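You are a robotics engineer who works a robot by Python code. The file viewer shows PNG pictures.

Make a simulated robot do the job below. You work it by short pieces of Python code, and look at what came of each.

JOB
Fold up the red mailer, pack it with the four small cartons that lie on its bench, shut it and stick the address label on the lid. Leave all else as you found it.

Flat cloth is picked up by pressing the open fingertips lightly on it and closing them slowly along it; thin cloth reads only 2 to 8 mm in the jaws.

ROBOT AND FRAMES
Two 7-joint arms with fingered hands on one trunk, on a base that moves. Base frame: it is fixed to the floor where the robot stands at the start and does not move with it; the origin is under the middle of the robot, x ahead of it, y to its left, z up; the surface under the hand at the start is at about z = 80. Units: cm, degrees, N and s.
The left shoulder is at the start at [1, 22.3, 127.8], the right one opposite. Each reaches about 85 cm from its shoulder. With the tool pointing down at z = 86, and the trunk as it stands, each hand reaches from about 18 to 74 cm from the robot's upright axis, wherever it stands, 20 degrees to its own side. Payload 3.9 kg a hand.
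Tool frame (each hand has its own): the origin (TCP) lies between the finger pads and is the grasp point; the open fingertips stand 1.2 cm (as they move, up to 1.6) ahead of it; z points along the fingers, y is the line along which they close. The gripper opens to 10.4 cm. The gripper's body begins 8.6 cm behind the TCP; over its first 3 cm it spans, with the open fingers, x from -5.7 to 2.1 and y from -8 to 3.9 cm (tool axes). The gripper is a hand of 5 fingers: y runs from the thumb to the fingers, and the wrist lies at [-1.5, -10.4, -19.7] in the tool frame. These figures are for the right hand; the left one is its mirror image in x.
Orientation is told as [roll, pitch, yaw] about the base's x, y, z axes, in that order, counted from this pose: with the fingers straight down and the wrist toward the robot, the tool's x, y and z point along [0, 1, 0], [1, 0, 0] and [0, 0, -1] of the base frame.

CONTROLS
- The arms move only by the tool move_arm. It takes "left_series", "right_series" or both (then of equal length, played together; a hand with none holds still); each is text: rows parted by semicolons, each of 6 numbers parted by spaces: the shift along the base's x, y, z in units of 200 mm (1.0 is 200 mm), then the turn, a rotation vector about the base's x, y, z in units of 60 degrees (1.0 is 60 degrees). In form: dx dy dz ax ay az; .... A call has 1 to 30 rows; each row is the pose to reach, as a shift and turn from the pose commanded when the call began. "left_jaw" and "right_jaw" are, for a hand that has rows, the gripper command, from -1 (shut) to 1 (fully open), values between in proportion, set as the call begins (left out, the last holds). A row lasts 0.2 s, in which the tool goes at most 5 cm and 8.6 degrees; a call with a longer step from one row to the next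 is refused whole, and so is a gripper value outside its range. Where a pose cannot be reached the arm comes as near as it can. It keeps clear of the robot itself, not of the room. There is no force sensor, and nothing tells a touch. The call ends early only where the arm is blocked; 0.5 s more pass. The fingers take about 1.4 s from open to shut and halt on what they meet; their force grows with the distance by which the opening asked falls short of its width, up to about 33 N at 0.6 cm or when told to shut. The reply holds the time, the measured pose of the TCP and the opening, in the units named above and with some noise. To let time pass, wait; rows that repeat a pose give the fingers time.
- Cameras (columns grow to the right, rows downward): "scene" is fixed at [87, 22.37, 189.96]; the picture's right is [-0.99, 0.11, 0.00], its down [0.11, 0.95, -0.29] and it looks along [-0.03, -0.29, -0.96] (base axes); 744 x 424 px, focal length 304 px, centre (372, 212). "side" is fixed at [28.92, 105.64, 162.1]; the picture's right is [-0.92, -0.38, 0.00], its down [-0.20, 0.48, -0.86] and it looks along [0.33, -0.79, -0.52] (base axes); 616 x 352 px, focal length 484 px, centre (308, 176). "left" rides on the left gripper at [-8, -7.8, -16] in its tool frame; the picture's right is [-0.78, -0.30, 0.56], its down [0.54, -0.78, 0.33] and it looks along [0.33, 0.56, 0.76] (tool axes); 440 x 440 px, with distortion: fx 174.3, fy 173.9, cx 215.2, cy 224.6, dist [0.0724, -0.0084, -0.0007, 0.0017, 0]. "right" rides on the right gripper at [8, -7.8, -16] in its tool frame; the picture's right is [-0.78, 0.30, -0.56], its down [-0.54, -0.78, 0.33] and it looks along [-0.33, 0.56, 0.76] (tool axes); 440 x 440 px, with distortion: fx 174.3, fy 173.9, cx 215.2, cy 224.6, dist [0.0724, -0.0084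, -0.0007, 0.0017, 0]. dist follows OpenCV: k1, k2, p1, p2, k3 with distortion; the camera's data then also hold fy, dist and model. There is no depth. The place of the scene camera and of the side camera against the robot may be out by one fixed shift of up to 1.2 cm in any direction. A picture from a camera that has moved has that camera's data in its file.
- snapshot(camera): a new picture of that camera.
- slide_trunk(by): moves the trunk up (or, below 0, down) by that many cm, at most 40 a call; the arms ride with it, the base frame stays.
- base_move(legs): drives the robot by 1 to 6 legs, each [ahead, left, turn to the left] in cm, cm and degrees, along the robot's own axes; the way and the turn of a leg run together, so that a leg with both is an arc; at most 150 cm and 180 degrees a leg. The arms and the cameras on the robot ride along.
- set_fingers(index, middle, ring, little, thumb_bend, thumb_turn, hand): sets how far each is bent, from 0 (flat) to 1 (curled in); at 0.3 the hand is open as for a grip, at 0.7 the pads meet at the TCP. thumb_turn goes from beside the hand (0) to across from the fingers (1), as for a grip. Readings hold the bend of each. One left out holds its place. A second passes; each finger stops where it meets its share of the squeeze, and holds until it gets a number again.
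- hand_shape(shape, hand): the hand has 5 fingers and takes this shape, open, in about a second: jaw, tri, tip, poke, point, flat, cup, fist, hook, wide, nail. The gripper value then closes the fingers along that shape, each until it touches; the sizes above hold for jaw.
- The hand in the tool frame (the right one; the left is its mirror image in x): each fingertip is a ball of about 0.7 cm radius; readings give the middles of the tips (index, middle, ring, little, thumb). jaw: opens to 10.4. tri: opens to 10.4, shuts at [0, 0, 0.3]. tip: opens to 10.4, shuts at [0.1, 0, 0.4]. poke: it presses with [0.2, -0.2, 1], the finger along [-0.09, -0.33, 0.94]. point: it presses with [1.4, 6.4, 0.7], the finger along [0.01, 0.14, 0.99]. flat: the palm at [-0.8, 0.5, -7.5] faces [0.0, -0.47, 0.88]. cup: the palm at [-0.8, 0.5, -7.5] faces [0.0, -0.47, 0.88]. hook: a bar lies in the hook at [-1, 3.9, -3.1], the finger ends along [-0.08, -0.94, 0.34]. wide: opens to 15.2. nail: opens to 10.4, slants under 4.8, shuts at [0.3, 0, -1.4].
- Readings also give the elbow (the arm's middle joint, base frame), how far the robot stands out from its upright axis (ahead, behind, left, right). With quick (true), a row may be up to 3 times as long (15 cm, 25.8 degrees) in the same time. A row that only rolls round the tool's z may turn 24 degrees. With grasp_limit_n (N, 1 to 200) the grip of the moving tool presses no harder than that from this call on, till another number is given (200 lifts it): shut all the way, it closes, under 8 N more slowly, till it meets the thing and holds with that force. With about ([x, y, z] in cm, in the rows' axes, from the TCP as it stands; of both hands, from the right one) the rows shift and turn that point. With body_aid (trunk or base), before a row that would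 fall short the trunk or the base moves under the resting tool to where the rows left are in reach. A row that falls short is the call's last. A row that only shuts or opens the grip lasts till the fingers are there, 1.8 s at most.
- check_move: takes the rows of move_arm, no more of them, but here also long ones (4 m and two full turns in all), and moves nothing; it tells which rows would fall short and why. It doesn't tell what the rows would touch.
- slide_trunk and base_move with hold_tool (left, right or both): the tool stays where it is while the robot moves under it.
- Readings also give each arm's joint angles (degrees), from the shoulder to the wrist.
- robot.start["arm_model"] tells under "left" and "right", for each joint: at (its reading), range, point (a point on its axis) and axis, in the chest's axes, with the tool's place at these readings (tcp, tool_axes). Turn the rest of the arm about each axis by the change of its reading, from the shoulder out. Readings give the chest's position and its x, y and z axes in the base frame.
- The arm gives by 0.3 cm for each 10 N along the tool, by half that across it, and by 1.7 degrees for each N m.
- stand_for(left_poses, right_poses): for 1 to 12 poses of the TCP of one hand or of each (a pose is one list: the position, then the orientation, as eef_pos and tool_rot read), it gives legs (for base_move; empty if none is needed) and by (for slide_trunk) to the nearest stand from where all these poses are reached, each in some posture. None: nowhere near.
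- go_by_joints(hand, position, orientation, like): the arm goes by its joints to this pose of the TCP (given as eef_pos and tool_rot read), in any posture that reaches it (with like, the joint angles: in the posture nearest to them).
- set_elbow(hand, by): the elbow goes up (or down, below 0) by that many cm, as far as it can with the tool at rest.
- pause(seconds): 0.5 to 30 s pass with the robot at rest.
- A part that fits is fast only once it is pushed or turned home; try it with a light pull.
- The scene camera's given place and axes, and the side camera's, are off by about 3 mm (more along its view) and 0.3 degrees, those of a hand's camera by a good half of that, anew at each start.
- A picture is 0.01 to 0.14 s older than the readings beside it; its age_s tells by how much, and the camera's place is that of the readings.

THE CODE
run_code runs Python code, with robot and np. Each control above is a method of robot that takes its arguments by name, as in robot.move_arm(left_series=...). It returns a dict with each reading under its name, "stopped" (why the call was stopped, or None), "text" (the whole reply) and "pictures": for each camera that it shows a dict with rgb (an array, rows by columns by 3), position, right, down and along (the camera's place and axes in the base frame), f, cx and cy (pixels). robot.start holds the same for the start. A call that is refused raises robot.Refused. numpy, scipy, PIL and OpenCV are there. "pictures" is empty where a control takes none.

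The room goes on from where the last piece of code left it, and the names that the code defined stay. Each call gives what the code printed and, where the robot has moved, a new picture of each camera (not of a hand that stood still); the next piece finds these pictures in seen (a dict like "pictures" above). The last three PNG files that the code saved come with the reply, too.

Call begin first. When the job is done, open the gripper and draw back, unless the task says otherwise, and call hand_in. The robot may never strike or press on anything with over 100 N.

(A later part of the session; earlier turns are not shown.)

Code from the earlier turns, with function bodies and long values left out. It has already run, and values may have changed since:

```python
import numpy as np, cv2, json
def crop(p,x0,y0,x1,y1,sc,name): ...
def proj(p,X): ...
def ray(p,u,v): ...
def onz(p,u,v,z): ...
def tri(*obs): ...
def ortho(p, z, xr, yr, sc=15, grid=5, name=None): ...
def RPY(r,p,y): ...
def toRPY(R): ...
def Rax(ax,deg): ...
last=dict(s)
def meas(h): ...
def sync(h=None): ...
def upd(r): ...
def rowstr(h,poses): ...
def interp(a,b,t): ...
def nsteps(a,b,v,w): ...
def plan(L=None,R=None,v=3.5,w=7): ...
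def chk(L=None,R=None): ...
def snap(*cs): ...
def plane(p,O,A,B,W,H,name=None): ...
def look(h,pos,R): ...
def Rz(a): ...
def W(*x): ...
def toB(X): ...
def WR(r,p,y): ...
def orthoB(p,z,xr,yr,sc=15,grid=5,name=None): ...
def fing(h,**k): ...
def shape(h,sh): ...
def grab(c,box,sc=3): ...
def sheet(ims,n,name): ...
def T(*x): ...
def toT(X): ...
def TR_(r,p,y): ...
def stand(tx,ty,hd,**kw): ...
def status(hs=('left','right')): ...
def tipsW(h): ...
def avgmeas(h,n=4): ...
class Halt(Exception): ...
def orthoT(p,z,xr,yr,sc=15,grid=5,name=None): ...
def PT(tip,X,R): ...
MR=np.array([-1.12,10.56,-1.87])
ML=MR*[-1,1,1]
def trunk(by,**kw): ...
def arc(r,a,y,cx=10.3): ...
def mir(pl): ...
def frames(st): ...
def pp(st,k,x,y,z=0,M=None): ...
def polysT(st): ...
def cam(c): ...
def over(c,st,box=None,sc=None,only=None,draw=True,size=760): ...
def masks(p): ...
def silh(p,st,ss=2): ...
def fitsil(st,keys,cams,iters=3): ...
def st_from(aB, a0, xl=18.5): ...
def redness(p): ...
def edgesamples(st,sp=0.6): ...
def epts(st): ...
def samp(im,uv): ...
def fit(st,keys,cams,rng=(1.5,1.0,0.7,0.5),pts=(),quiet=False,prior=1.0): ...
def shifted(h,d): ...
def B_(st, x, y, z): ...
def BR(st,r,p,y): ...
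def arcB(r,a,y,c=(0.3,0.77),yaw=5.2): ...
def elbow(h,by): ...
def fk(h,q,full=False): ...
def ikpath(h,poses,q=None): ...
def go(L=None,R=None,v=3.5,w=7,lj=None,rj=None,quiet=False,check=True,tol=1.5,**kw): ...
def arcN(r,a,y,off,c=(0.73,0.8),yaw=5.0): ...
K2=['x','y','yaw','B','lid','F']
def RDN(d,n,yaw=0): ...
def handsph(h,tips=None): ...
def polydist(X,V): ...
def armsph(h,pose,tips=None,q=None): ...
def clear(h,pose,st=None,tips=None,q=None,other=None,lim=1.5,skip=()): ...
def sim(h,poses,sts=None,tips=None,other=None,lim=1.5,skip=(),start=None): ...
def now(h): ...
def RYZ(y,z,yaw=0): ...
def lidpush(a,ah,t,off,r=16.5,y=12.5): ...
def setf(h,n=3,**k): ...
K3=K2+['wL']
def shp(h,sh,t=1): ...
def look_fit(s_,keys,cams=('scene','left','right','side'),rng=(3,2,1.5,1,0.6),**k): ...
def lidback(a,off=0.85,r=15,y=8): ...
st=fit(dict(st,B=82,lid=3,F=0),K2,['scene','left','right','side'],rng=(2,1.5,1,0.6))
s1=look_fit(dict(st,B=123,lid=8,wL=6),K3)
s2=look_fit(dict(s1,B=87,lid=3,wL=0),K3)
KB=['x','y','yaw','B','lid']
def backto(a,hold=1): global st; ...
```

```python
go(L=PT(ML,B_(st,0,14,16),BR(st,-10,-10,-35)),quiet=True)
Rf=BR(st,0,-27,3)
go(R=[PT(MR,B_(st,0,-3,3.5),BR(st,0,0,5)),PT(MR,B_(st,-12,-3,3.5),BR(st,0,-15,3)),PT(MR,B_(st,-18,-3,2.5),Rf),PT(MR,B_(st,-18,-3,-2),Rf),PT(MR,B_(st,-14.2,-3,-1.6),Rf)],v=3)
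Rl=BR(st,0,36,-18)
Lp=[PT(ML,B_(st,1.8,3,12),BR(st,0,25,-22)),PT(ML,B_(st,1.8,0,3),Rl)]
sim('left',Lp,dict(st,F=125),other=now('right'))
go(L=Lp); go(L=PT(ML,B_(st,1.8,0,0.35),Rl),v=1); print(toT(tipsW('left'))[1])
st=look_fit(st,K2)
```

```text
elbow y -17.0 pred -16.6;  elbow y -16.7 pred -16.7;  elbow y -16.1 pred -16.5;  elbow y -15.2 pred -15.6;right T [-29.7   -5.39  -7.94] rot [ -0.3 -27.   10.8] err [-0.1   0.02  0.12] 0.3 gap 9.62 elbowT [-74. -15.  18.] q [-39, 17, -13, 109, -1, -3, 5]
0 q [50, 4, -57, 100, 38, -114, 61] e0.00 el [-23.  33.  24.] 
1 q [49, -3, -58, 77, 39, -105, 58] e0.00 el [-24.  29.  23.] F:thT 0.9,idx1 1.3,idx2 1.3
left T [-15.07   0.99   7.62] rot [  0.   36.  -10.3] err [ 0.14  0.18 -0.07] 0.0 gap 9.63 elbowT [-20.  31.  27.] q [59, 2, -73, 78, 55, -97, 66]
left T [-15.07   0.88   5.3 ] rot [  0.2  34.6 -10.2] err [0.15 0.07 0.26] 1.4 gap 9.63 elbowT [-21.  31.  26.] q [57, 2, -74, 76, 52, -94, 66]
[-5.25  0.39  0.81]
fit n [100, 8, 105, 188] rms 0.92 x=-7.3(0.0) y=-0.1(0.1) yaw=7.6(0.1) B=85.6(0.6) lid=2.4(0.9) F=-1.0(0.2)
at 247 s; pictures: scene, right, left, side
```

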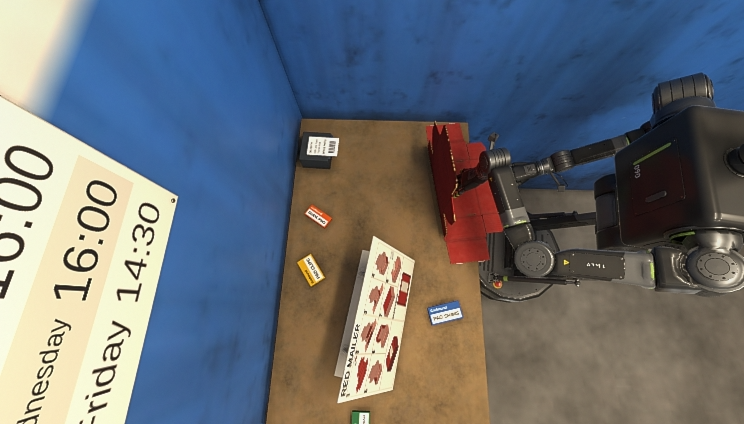

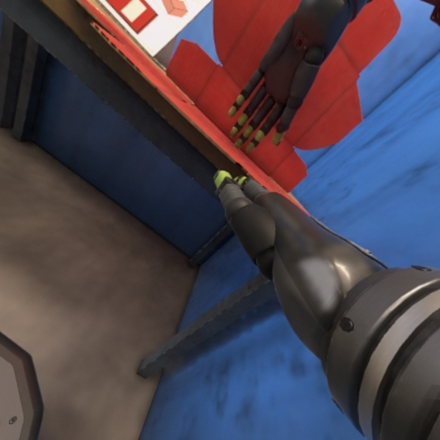

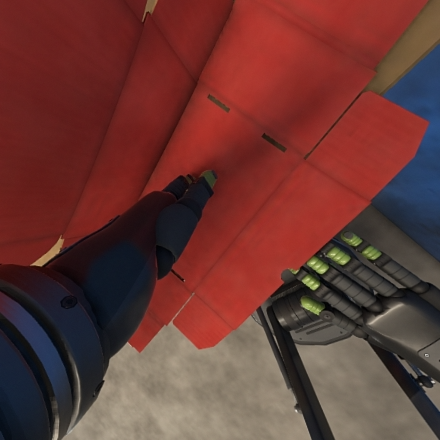

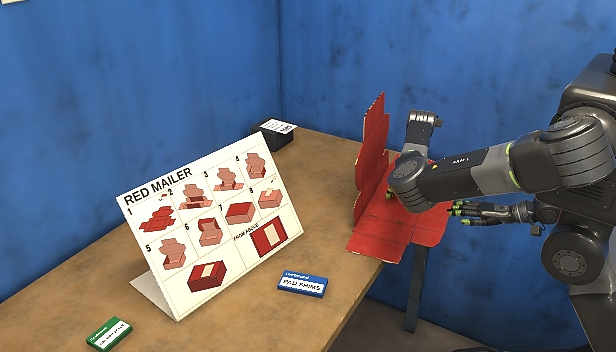

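```python
def fpush(a,r=6.3,y=-2.5,off=0.85,R=None):
    c,s_=np.cos(np.radians(a)),np.sin(np.radians(a))
    return PT(MR,B_(st,-7.65-r*c-off*s_,y,0.15+r*s_-off*c),Rf if R is None else R)
go(R=[fpush(a) for a in (0,15,30,45,60,75,90,100,110,122)],v=1.2)
upd(robot.pause(seconds=2))
s1=look_fit(dict(st,F=120),K2); i1=over('side',s1,size=600);i2=over('right',s1,size=600)
go(R=[fpush(a) for a in (110,100,90,75,60)],v=1.5)
s2=look_fit(dict(s1,F=88),K2)
sheet([i1,i2,over('side',s2,size=600),over('right',s2,size=600)],2,'a.png')
```

```text
elbow y -15.1 pred -15.5;right T [-21.1   -3.65  -1.05] rot [ -0.3 -26.3  10.6] err [-0.57  0.08 -0.53] 0.8 gap 9.62 elbowT [-68. -15.  14.] q [-26, 15, -16, 119, 1, -26, 5]
fit n [71, 27, 80] rms 1.04 x=-5.7(0.1) y=-0.7(0.1) yaw=10.4(0.1) B=64.6(0.9) lid=47.5(1.3) F=84.7(4.0)
right T [-27.06  -4.54  -1.3 ] rot [ -0.4 -26.2  10.7] err [-0.08  0.05 -0.02] 0.9 gap 9.62 elbowT [-74. -15.  18.] q [-38, 17, -13, 123, 0, -18, 5]
fit n [150, 22, 52, 159] rms 1.22 x=-6.9(0.1) y=-0.9(0.0) yaw=10.7(0.1) B=69.6(0.6) lid=4.7(0.8) F=87.0(4.8)
at 256 s; pictures: scene, right, left, side, a.png
```

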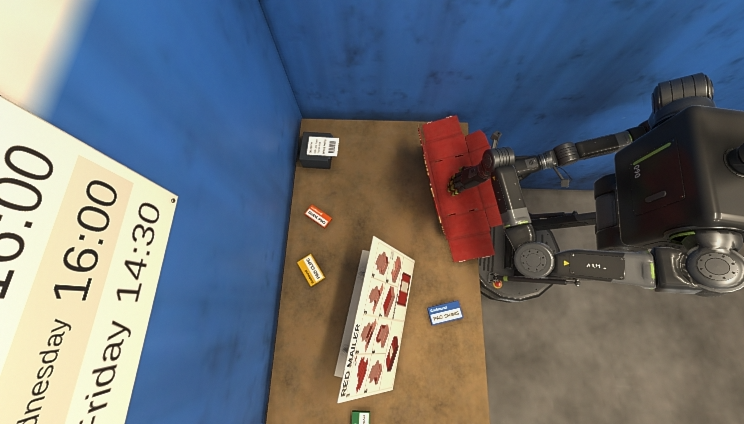

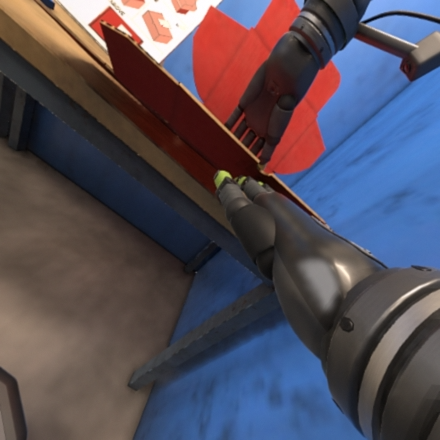

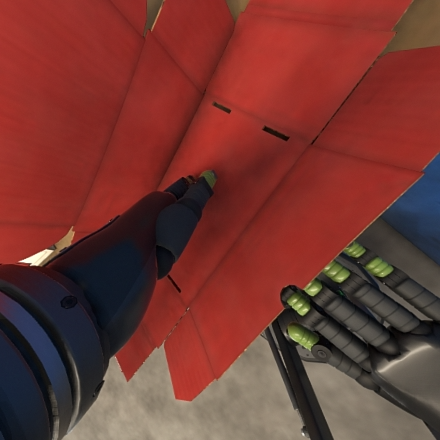

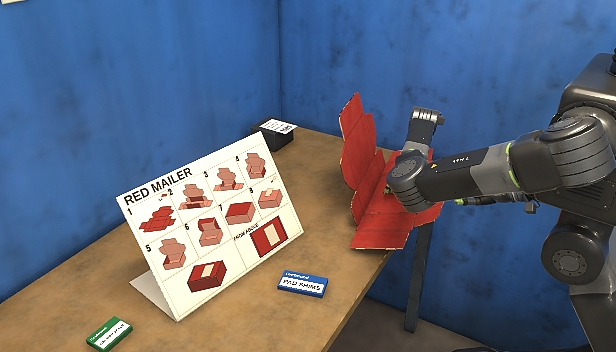

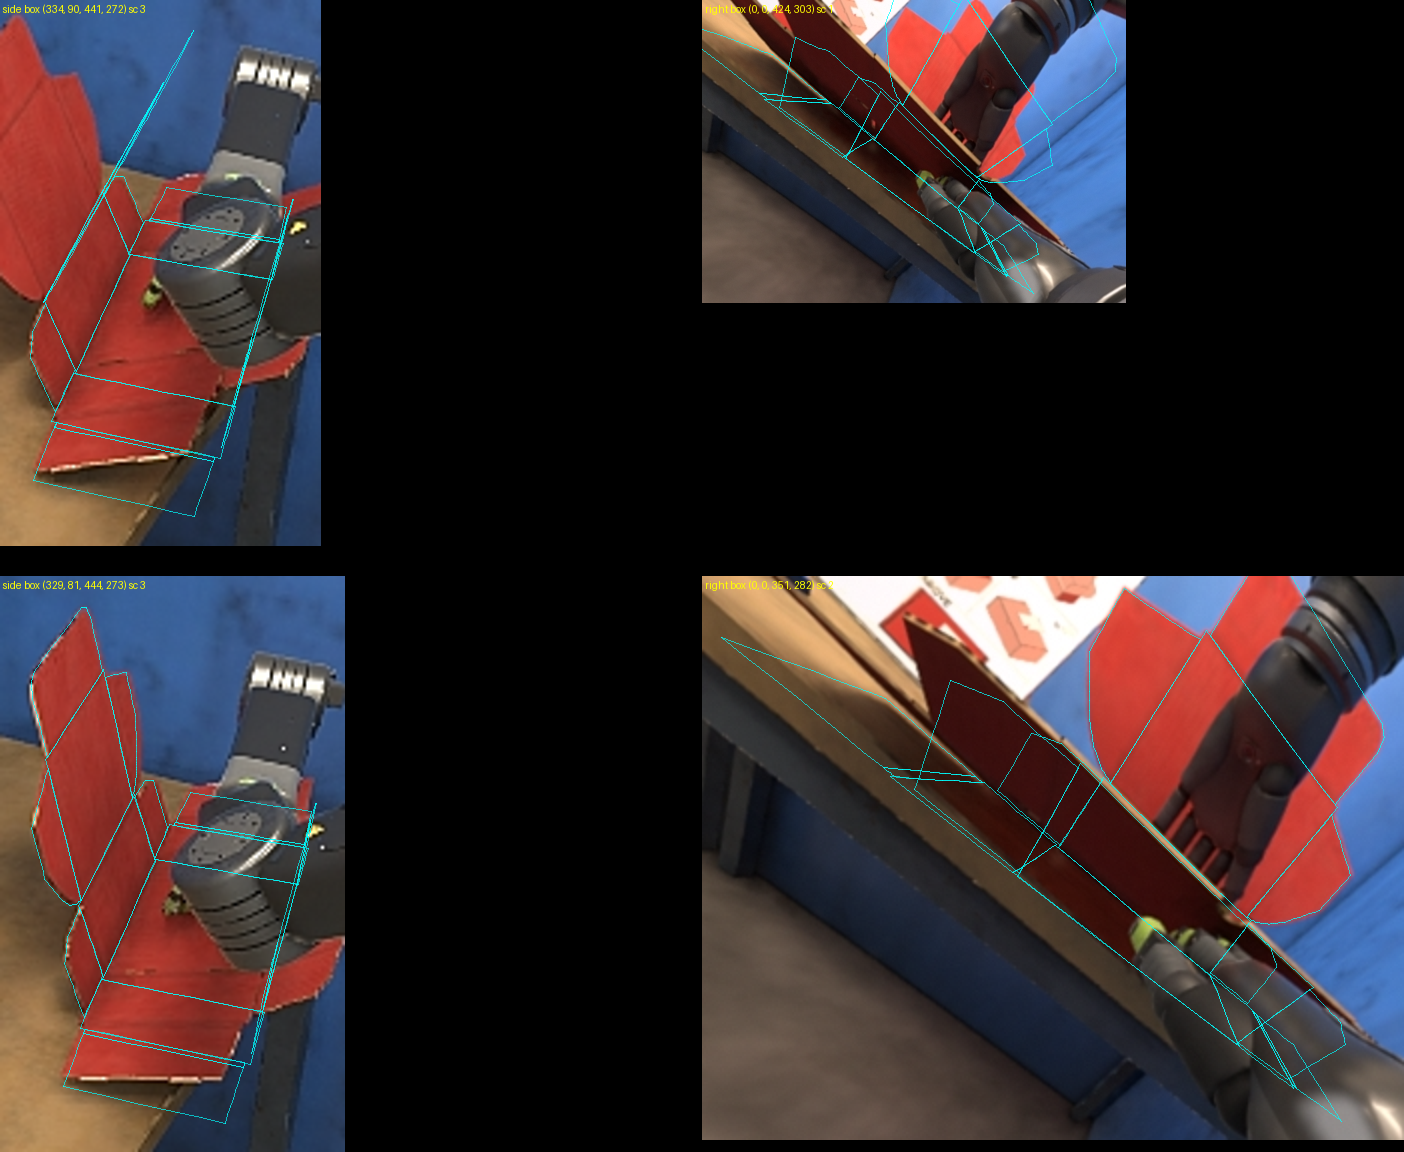

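```python
status(); print(last['left_bend'],toT(tipsW('left')))
KF=['x','y','z','yaw','pitch','B','lid','F']
s1=fit(dict(st,x=-6,z=2,pitch=14,B=84,lid=2,F=20,yaw=10,y=-0.7),KF,['scene','left','right','side'],rng=(3,2,1.5,1,0.6))
go(R=[fpush(a) for a in (45,30,15,0,-10)],v=1.5)
s2=look_fit(dict(st,F=3,yaw=10,x=-6.5,y=-0.7),KF)
status(); print(last['left_bend'],toT(tipsW('left')))
sheet([over('side',s2,size=700),over('right',s2,size=700)],2,'a.png')
```

```text
left T [-14.47   0.56   5.94] rot [ -0.3  31.1 -10.4] err [ 0.75 -0.25  0.9 ] 4.9 gap 0.01 elbowT [-21.  31.  26.] q [58, 2, -74, 79, 50, -93, 67]
right T [-27.06  -4.54  -1.3 ] rot [ -0.4 -26.2  10.7] err [-0.08  0.05 -0.02] 0.9 gap 9.62 elbowT [-74. -15.  18.] q [-38, 17, -13, 123, 0, -18, 5]
[0.0, 0.02, 0.0, 0.0, 0.7, 0.0] [[-5.37 -2.33  3.04]
 [-4.81 -0.24  1.99]
 [-4.41  1.98  2.89]
 [-5.22  4.49  5.05]
 [-8.04 -4.66  7.09]]
fit n [117, 41, 132, 178] rms 0.92 x=-6.8(0.0) y=-0.7(0.0) z=2.1(0.0) yaw=10.1(0.1) pitch=14.8(0.2) B=86.9(0.6) lid=0.7(0.8) F=18.5(0.7)
right T [-29.17  -4.92  -8.15] rot [ -0.3 -27.1  10.7] err [-0.04 -0.05  0.09] 0.3 gap 9.62 elbowT [-74. -15.  18.] q [-38, 16, -13, 109, -1, -4, 5]
fit n [107, 22, 245, 177] rms 0.74 x=-7.5(0.0) y=-0.5(0.0) z=0.2(0.0) yaw=9.9(0.1) pitch=1.0(0.1) B=86.3(0.6) lid=3.0(0.8) F=3.4(0.3)
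left T [-14.92   0.8    5.37] rot [ -0.4  34.3 -10.9] err [ 0.3  -0.01  0.33] 1.8 gap 0.01 elbowT [-21.  31.  26.] q [57, 2, -74, 76, 52, -93, 65]
right T [-29.17  -4.92  -8.15] rot [ -0.3 -27.1  10.7] err [-0.04 -0.05  0.09] 0.3 gap 9.62 elbowT [-74. -15.  18.] q [-38, 16, -13, 109, -1, -4, 5]
[0.0, 0.02, 0.0, 0.0, 0.7, 0.0] [[-6.01 -2.13  1.94]
 [-5.36  0.04  0.91]
 [-5.03  2.17  1.78]
 [-5.7   4.67  4.01]
 [-8.47 -4.48  6.12]]
at 258 s; pictures: scene, right, left, side, a.png
```

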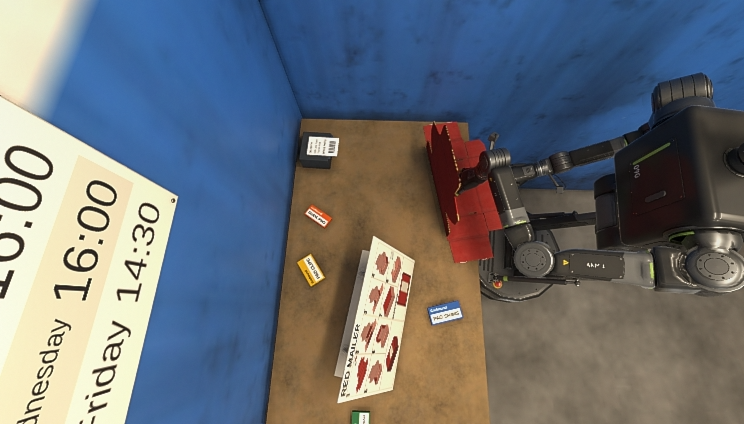

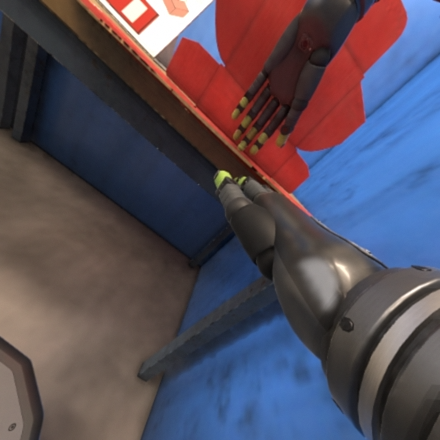

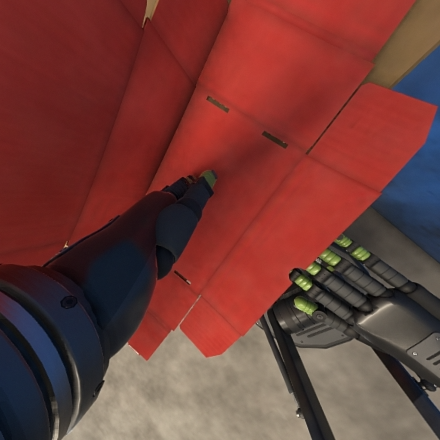

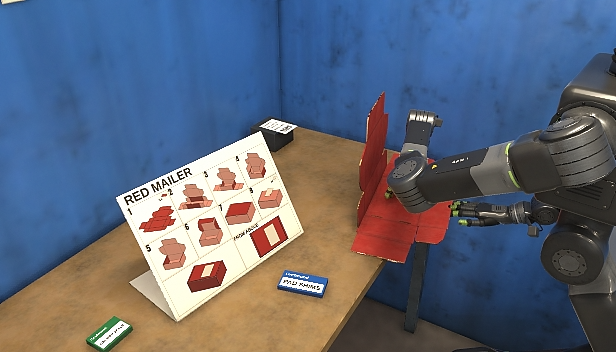

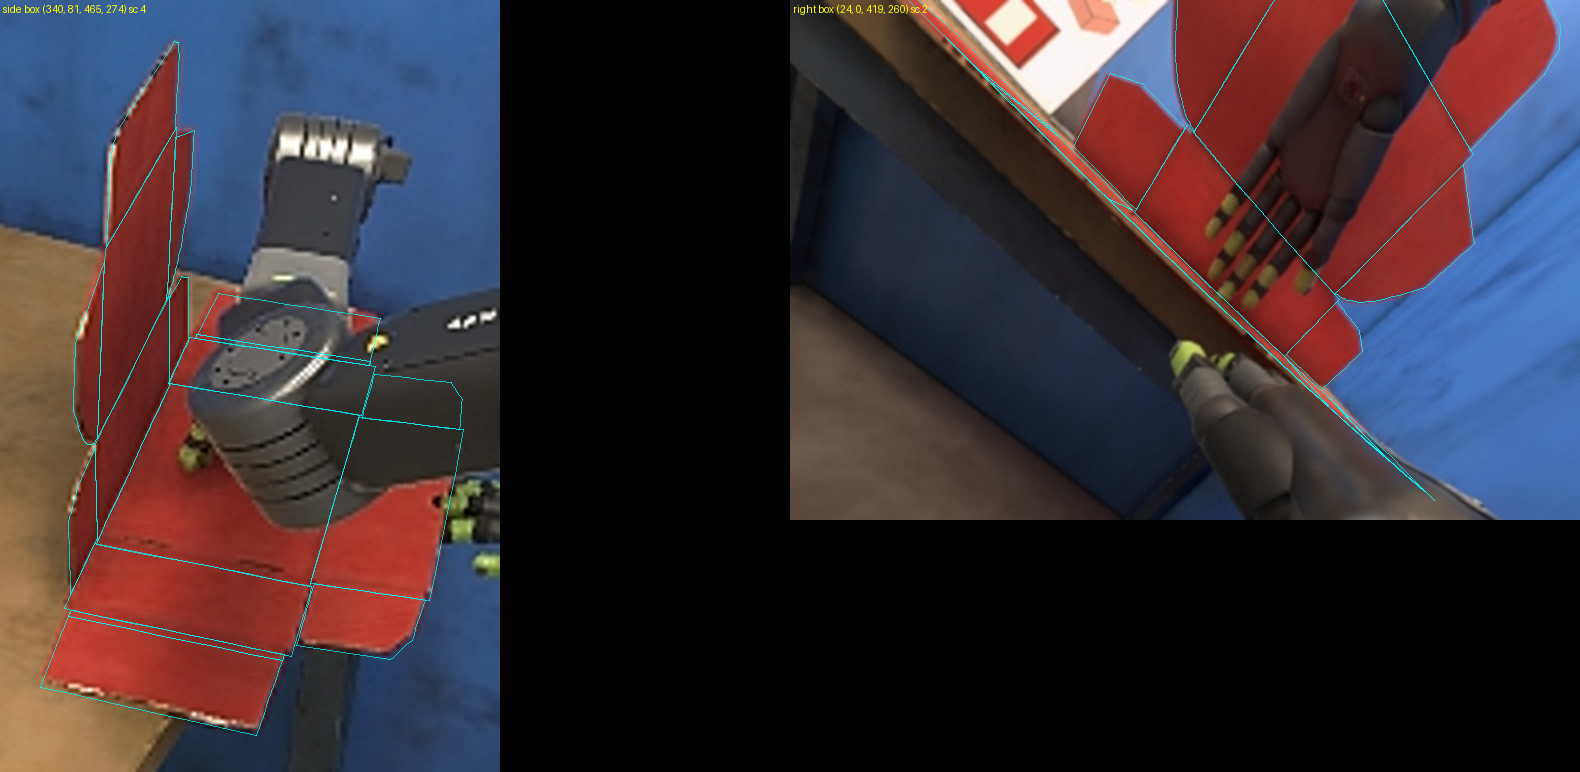

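```python
st.update({k:s2[k] for k in('x','y','yaw','B','lid')}); st['F']=3
Rl=BR(st,0,58,-5)
go(L=shifted('left',[0,0,3]),v=1.5,quiet=True)
Lp=[PT(ML,B_(st,-1.6,-4,3),Rl)]
sim('left',Lp,dict(st,F=125),other=now('right'))
go(L=Lp); go(L=PT(ML,B_(st,-1.6,-4,0.25),Rl),v=0.8); print(toT(tipsW('left'))[1],last['left_bend'])
Rf=BR(st,0,-30,0)
go(R=[fpush(-10,7.1,-3.5,R=Rf)]+[fpush(a,7.1,-3.5) for a in (0,15,30,45)],v=1)
s1=look_fit(dict(st,F=42),KF); status(['left'])
sheet([over('side',s1,size=700),over('right',s1,size=700)],2,'a.png')
```

```text
0 q [64, -16, -63, 40, 68, -100, 65] e0.00 el [-22.  21.  31.] F:idx2 0.1,mid2 0.6,ring2 0.6 | tuck:house 1.0
left T [-15.57  -6.42  10.87] rot [ 0.1 58.   5. ] err [-0.11 -0.02 -0.09] 0.1 gap 0.01 elbowT [-21.  22.  33.] q [68, -14, -74, 41, 79, -96, 66]
left T [-15.36  -6.52   8.72] rot [ 0.3 56.1  5.3] err [ 0.1  -0.13  0.51] 1.9 gap 0.01 elbowT [-21.  21.  33.] q [70, -15, -83, 37, 86, -90, 65]
[-8.46 -4.72  1.06] [0.0, 0.02, 0.0, 0.0, 0.7, 0.0]
right T [-28.35  -6.54  -2.27] rot [  0.  -29.6   9.9] err [-0.09 -0.05  0.06] 0.4 gap 9.62 elbowT [-75. -16.  20.] q [-41, 19, -10, 119, 1, -8, 6]
fit n [90, 64, 195] rms 0.67 x=-6.6(0.0) y=-0.5(0.1) z=0.2(0.0) yaw=10.1(0.1) pitch=-0.8(0.3) B=86.4(0.7) lid=3.0(0.8) F=38.1(0.8)
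left T [-15.34  -6.57   8.66] rot [ 0.8 56.   5.8] err [ 0.12 -0.17  0.45] 2.1 gap 0.01 elbowT [-21.  21.  33.] q [70, -15, -84, 38, 86, -90, 65]
at 264 s; pictures: scene, right, left, side, a.png
```

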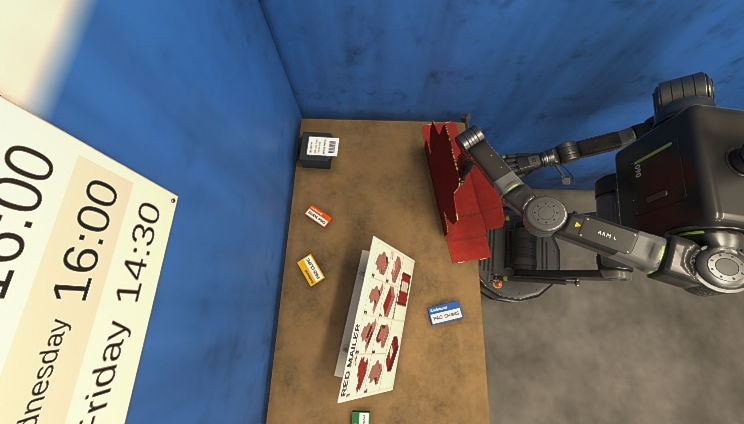

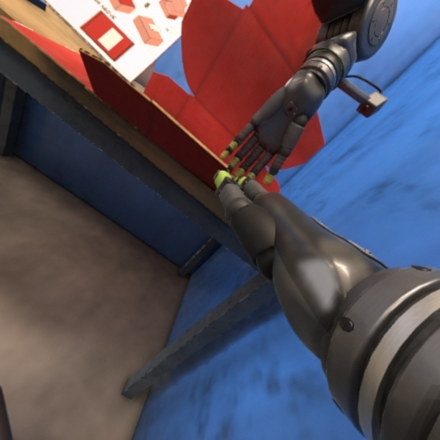

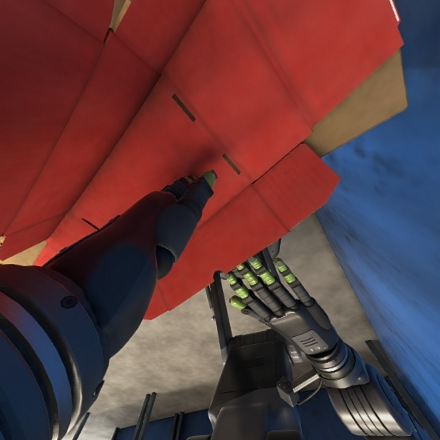

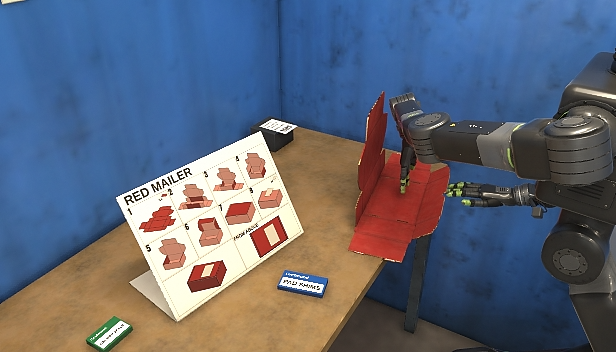

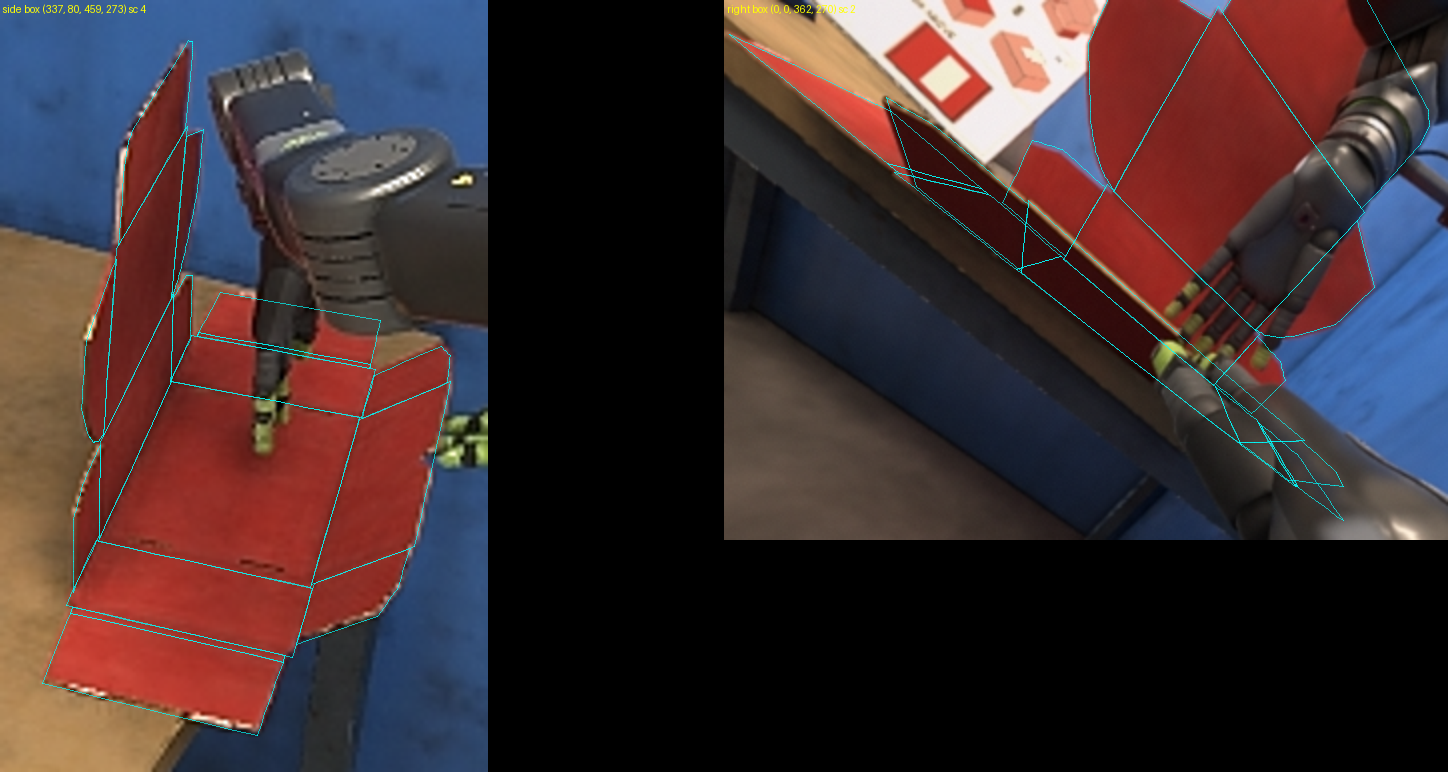

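```python
def take(s_,keys=('x','y','yaw','B','lid','F')): st.update({k:s_[k] for k in keys if k in s_})
take(s1)
go(R=[fpush(a,6.4,-3.5) for a in (42,55,70)],v=1,quiet=True)
s1=look_fit(dict(st,F=68),K2); take(s1)
go(R=[fpush(a,6.4,-3.5) for a in (80,95)],v=1)
s1=look_fit(dict(st,F=92),K2); take(s1); status(['left'])
sheet([over('side',s1,size=700),over('left',s1,size=700)],2,'a.png')
```

```text
fit n [109, 72, 198] rms 0.71 x=-5.9(0.0) y=-0.5(0.0) yaw=10.4(0.1) B=87.4(0.6) lid=3.4(0.8) F=69.7(0.5)
right T [-21.32  -5.64  -0.12] rot [ -0.4 -30.5  10.5] err [0.   0.06 0.18] 0.7 gap 9.62 elbowT [-69. -16.  16.] q [-29, 18, -13, 119, 2, -18, 7]
fit n [111, 101, 241] rms 0.74 x=-5.9(0.0) y=-0.5(0.0) yaw=10.3(0.1) B=87.2(0.5) lid=3.6(0.8) F=96.5(0.6)
left T [-14.78  -6.47   8.55] rot [-0.3 54.9  4.6] err [ 0.68 -0.07  0.34] 3.1 gap 0.01 elbowT [-21.  21.  33.] q [70, -15, -84, 38, 85, -89, 65]
at 267 s; pictures: scene, right, left, side, a.png
```

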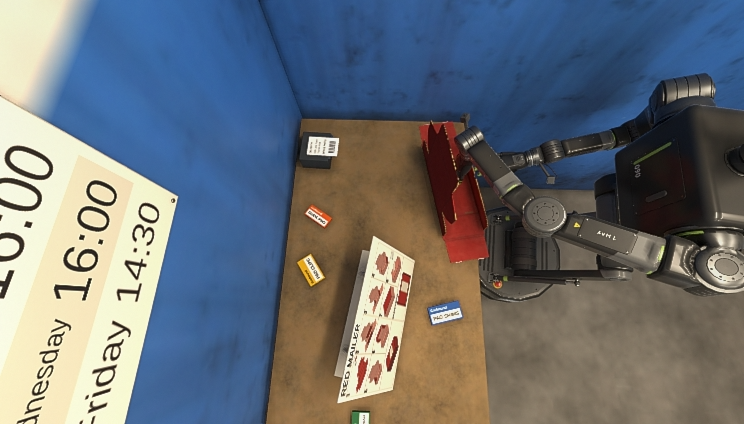

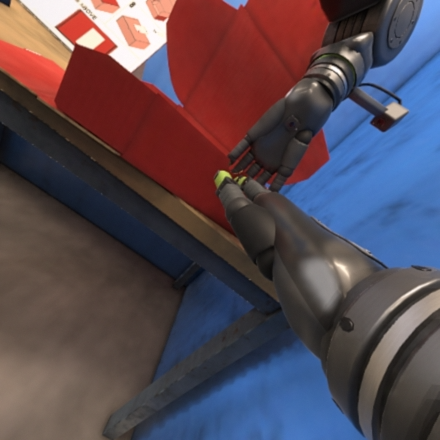

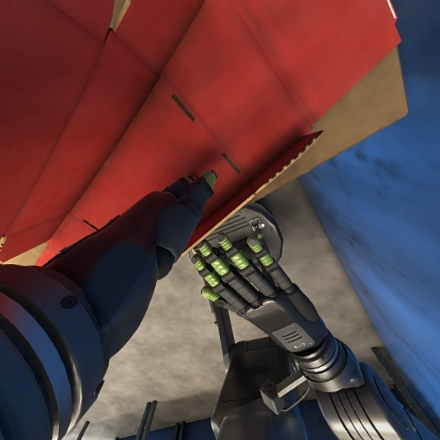

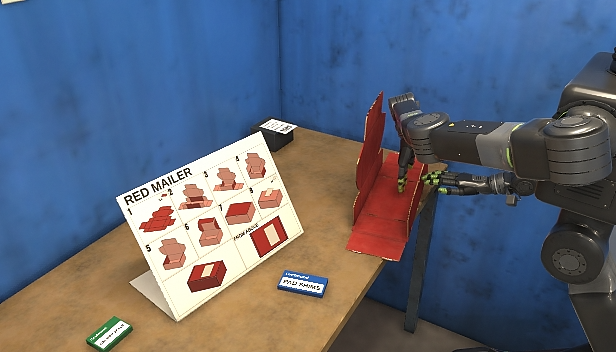

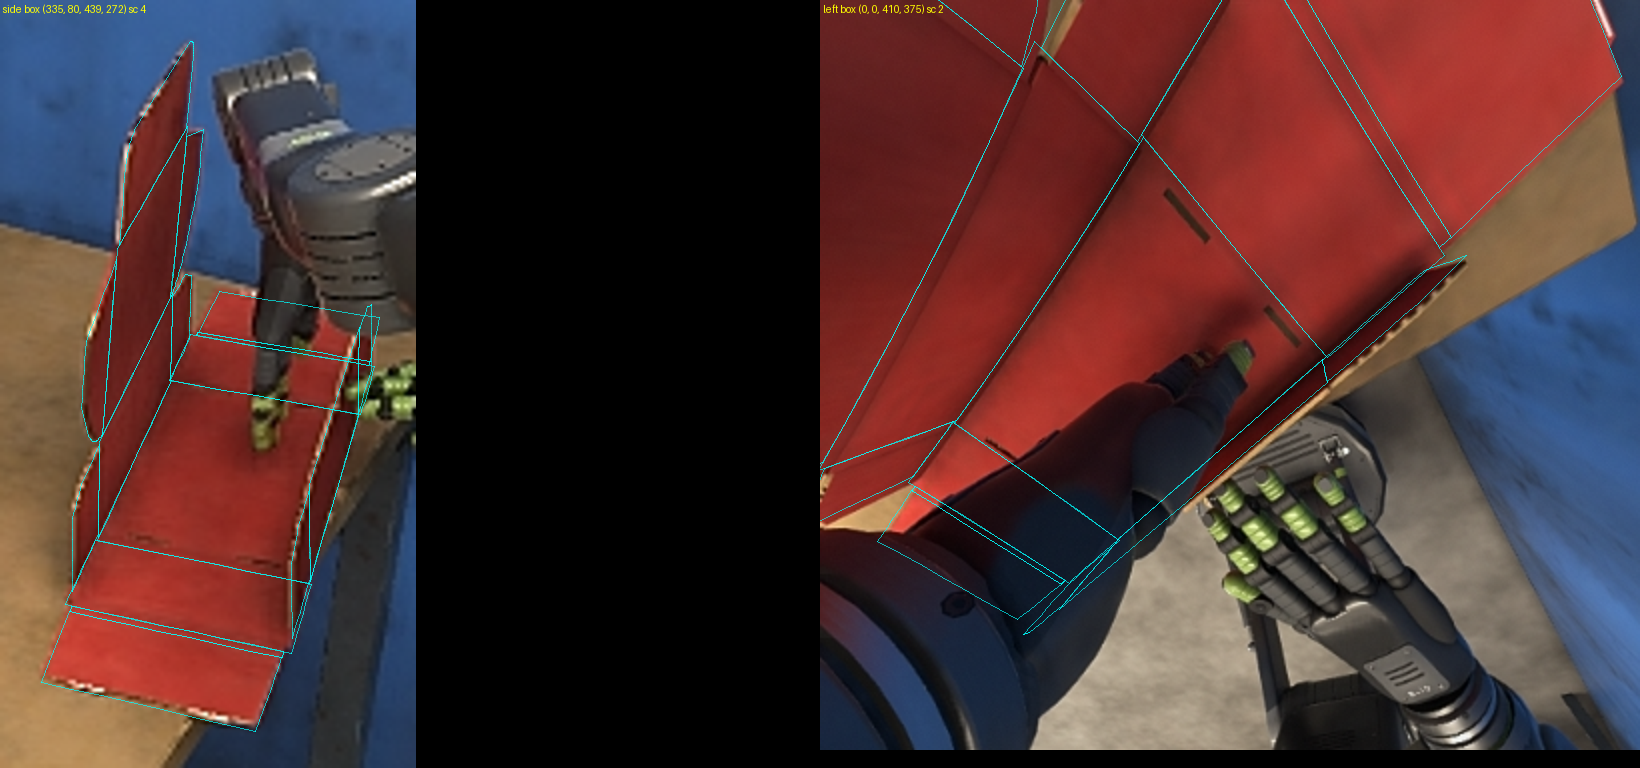

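```python
go(R=[fpush(a,6.4,-3.5) for a in (80,65,50)],v=1.5,quiet=True)
s1=look_fit(dict(st,F=68),K2); take(s1)
go(L=shifted('left',[0,0,2.5]),v=1.2,quiet=True)
Rl=BR(st,0,52,-5)
sim('left',[PT(ML,B_(st,0.4,-3,1),Rl)],dict(st,F=128))
go(L=PT(ML,B_(st,0.4,-3,2.5),Rl),quiet=True); go(L=PT(ML,B_(st,0.4,-3,0.25),Rl),v=0.8)
s1=look_fit(st,K2); take(s1)
go(R=[fpush(a,6.4,-3.2) for a in (65,80,95,108,121)],v=1)
upd(robot.pause(seconds=1.5))
s1=look_fit(dict(st,F=120),K2); take(s1)
go(R=[fpush(a,6.4,-3.2) for a in (108,95,80,65)],v=1.2,quiet=True)
s2=look_fit(dict(st,F=90),K2); take(s2)
sheet([over('side',s2,size=700),over('left',s2,size=700)],2,'a.png')
```

```text
fit n [100, 62, 192] rms 0.75 x=-5.8(0.0) y=-0.5(0.1) yaw=10.5(0.1) B=87.4(0.6) lid=3.2(0.8) F=60.8(0.7)
0 q [71, -14, -84, 37, 83, -88, 64] e0.00 el [-21.  22.  34.] table:midT 0.2,ringT 1.1,idxT 1.3 | base:midT -0.0,ringT 0.9,idxT 1.1 | F:thT 1.0,idx1 1.0,th2 1.1 | tuck:house 1.2
left T [-12.56  -5.28   7.76] rot [ 0.3 50.1  6. ] err [ 0.17 -0.01  0.34] 1.9 gap 0.01 elbowT [-20.  22.  34.] q [70, -13, -84, 39, 81, -87, 66]
fit n [100, 66, 187] rms 0.74 x=-5.9(0.0) y=-0.5(0.0) yaw=10.5(0.1) B=87.4(0.6) lid=3.3(0.8) F=60.9(0.7)
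right T [-18.76  -4.93  -0.65] rot [  0.1 -30.6   9.9] err [-0.22 -0.06  0.18] 0.6 gap 9.62 elbowT [-67. -16.  14.] q [-24, 16, -15, 115, 2, -20, 6]
fit n [200, 110, 246] rms 0.70 x=-4.8(0.0) y=-0.7(0.0) yaw=10.1(0.1) B=87.7(0.5) lid=4.2(0.8) F=111.4(0.4)
fit n [117, 114, 228] rms 0.90 x=-4.8(0.0) y=-0.7(0.0) yaw=10.2(0.1) B=87.6(0.6) lid=4.3(0.8) F=78.7(0.4)
at 278 s; pictures: scene, right, left, side, a.png
```

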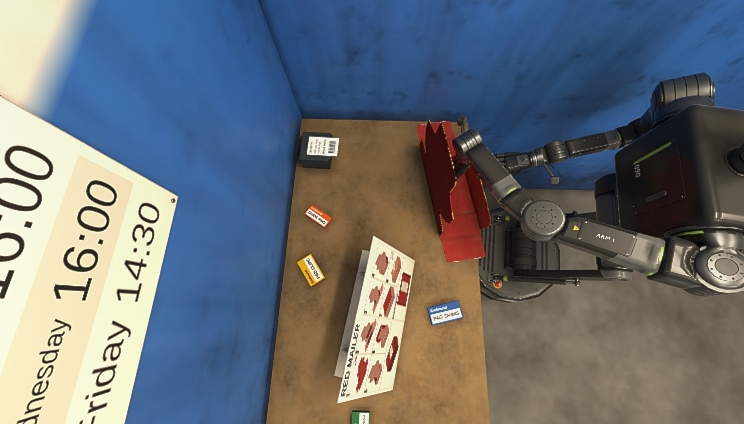

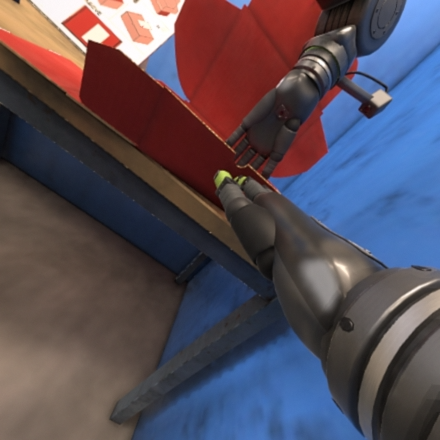

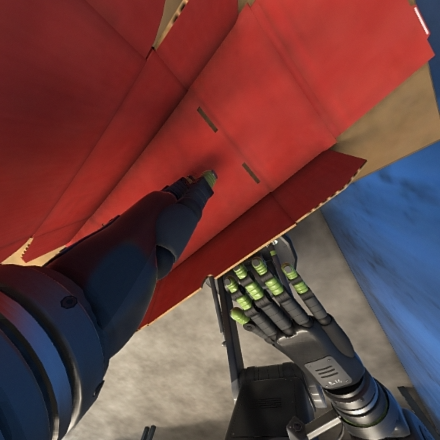

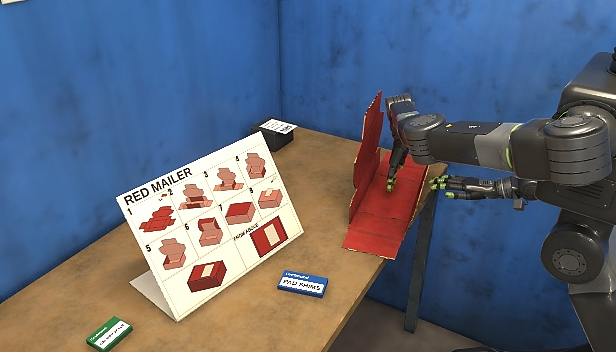

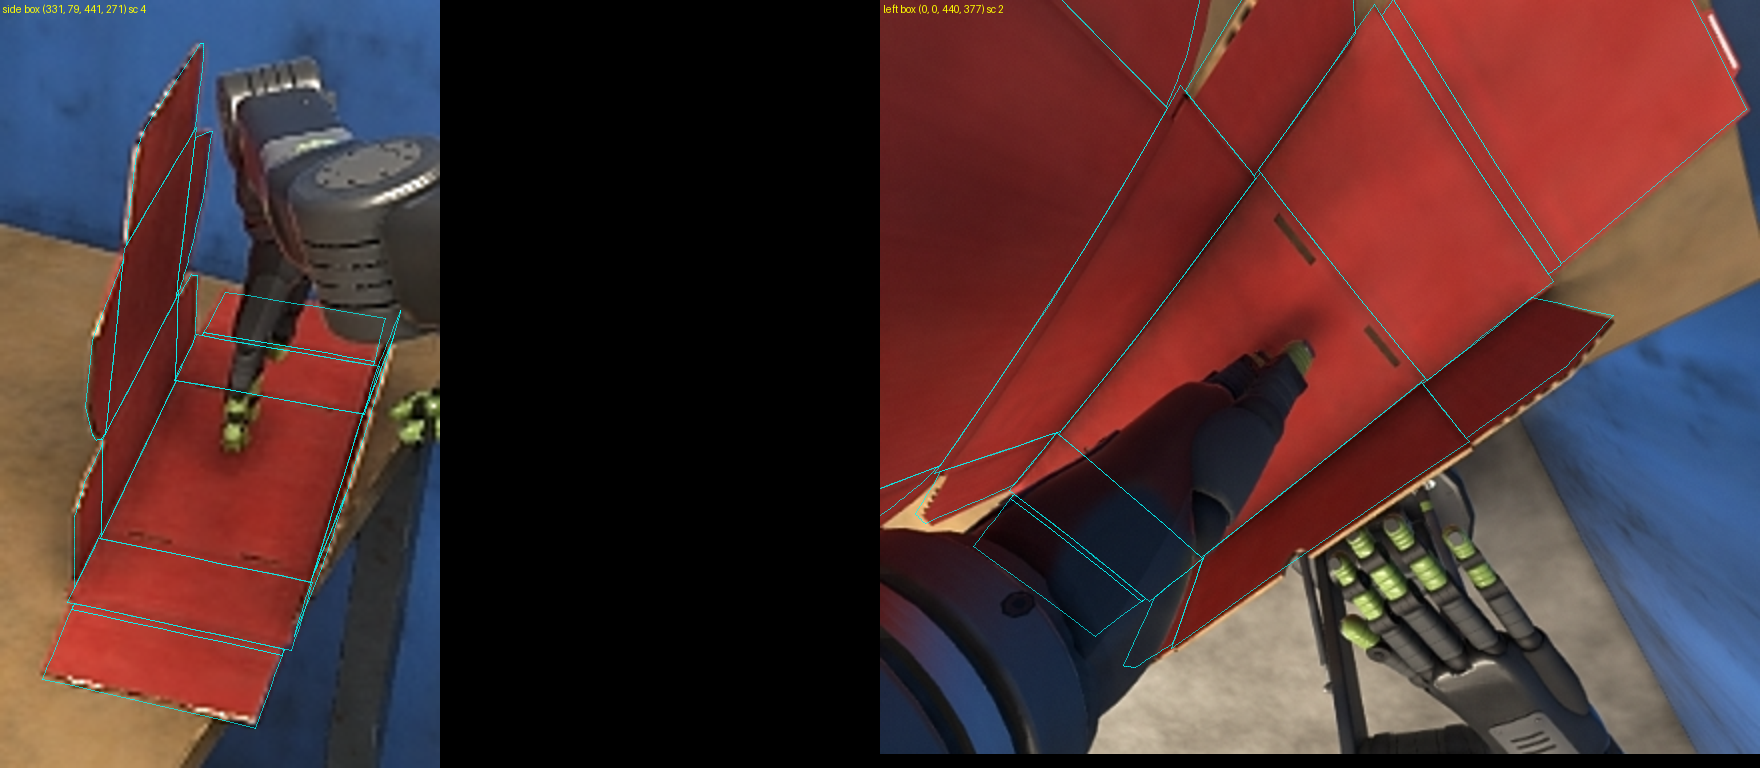

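```python
go(R=[fpush(a,6.4,-3.2) for a in (80,95,108,118)],v=1,quiet=True)
s1=look_fit(dict(st,F=117),K2); take(s1)
go(R=[fpush(a,6.4,-3.2) for a in (124,)],v=0.6)
upd(robot.pause(seconds=1.5))
s1=look_fit(dict(st,F=122),K2); take(s1)
go(R=[fpush(a,6.4,-3.2) for a in (108,95,80,65)],v=1.2,quiet=True)
s2=look_fit(dict(st,F=90),K2); take(s2)
sheet([over('side',s2,size=700),over('right',s2,size=700)],2,'a.png')
```

```text
fit n [148, 112, 252] rms 0.75 x=-4.8(0.0) y=-0.7(0.0) yaw=10.2(0.1) B=87.7(0.5) lid=4.2(0.7) F=111.1(0.9)
right T [-17.23  -5.02  -0.83] rot [  0.  -30.6   9.9] err [-0.02 -0.05  0.14] 0.6 gap 9.62 elbowT [-65. -16.  14.] q [-21, 16, -15, 113, 3, -21, 6]
fit n [146, 107, 243] rms 0.93 x=-4.8(0.0) y=-0.7(0.1) yaw=10.1(0.1) B=87.6(0.5) lid=4.4(0.7) F=121.9(1.5)
fit n [122, 123, 298] rms 0.82 x=-4.7(0.0) y=-0.6(0.1) yaw=10.3(0.1) B=88.2(0.5) lid=3.7(0.7) F=89.4(0.7)
at 285 s; pictures: scene, left, side, a.png
```

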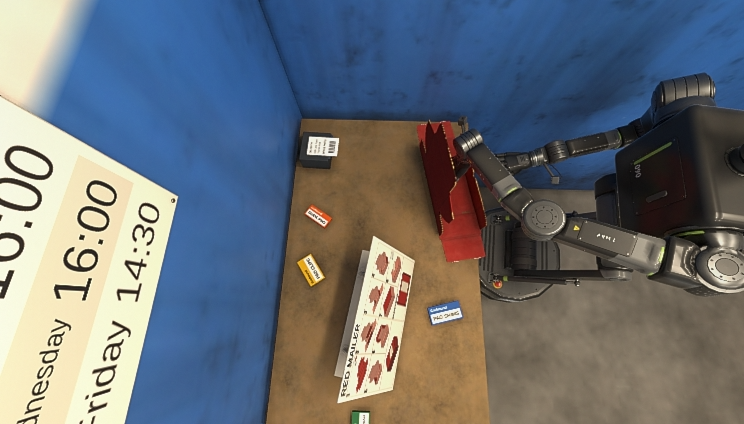

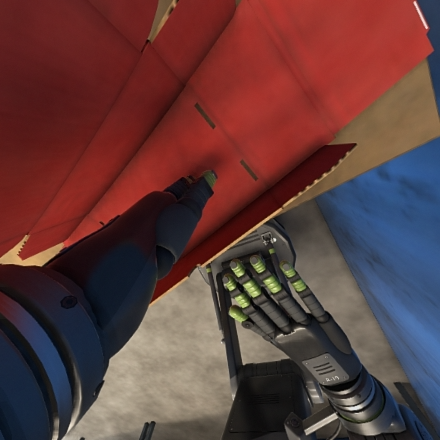

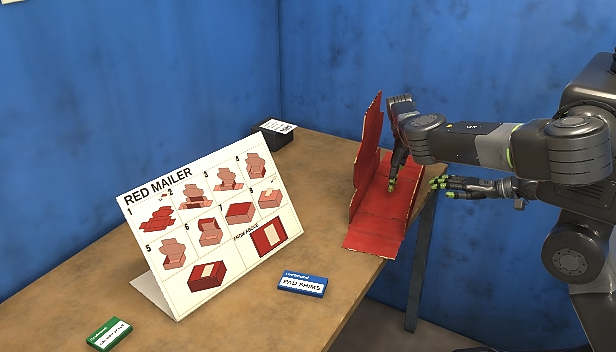

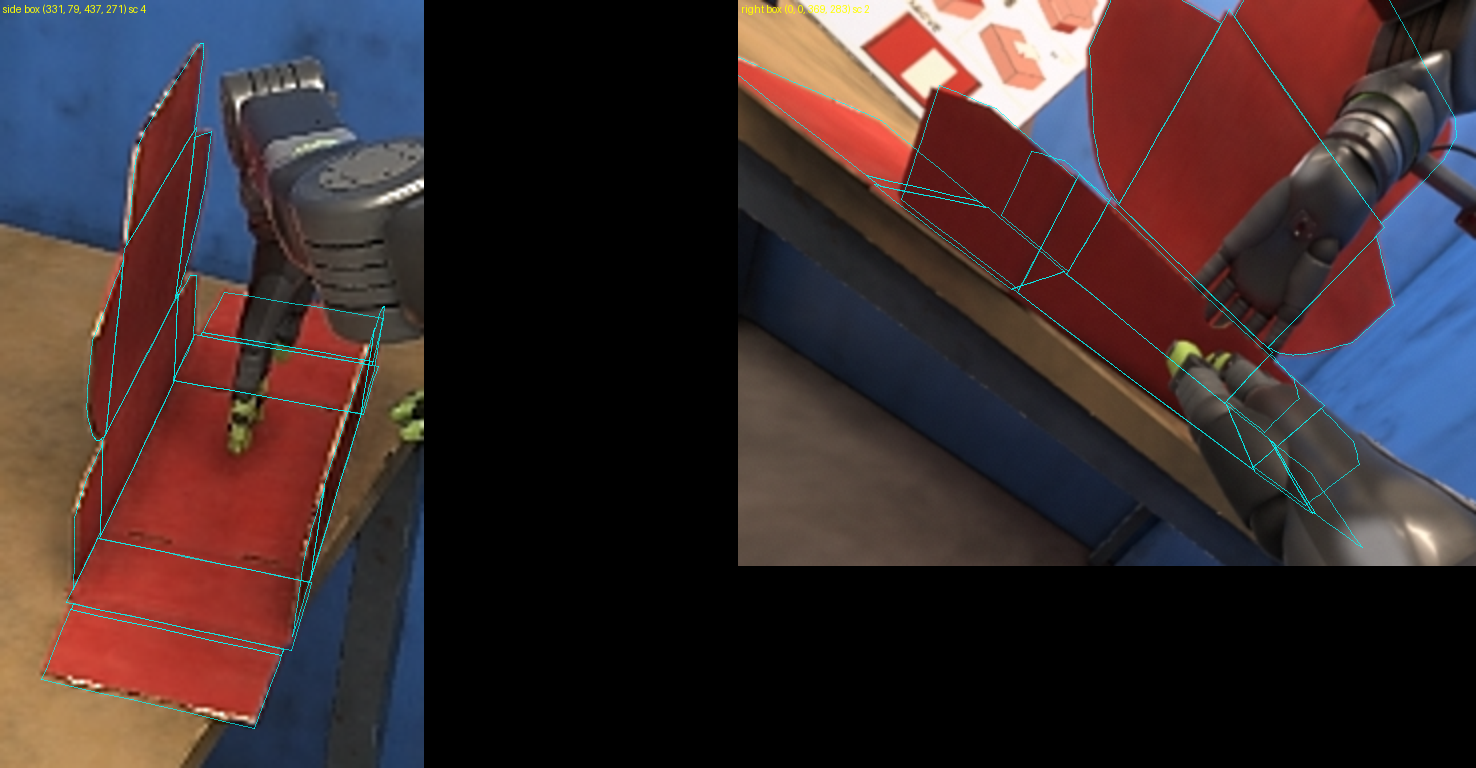

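```python
go(L=[shifted('left',[0,0,3]),PT(ML,B_(st,-1,-2,12),BR(st,0,40,-10)),PT(ML,B_(st,-8,18,16),BR(st,0,5,-45))],quiet=True)
go(R=PT(MR,B_(st,-13,-5,12),BR(st,0,-20,-3)),quiet=True)
stand(-55,20,-3); status()
shape('left','point'); setf('left',n=4,index=0.0)
upd(robot.pause(seconds=1)); print(last['left_bend'],last['left_fingertips'])
```

```text
12 rows; left hand would fall short: row 12 (row 12: joint 4 at its end (1 is at the shoulder); short by 2.7 cm and 5.0 degrees; the last pose is in reach with the trunk moved by -30.0 cm; with body_aid the robot looks for a place from which the rows are in reach)
left fingertips at the last pose, as now bent (base frame): [[42.6, -2.1, 96.5], [44.9, -1.1, 95.9], [45.7, 1.1, 96.5], [45.8, 4.2, 97.9], [37.9, -1.6, 99.1]]
Traceback (most recent call last):
  File "code51", line 2, in <module>
    go(L=[shifted('left',[0,0,3]),PT(ML,B_(st,-1,-2,12),BR(st,0,40,-10)),PT(ML,B_(st,-8,18,16),BR(st,0,5,-45))],quiet=True)
    ~~^^^^^^^^^^^^^^^^^^^^^^^^^^^^^^^^^^^^^^^^^^^^^^^^^^^^^^^^^^^^^^^^^^^^^^^^^^^^^^^^^^^^^^^^^^^^^^^^^^^^^^^^^^^^^^^^^^^^^
  File "code28", line 20, in go
    print(N,'rows;',r['text']); raise Halt('not in reach')
                                ^^^^^^^^^^^^^^^^^^^^^^^^^^
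Halt: not in reach
at 285 s; pictures: scene, side
```

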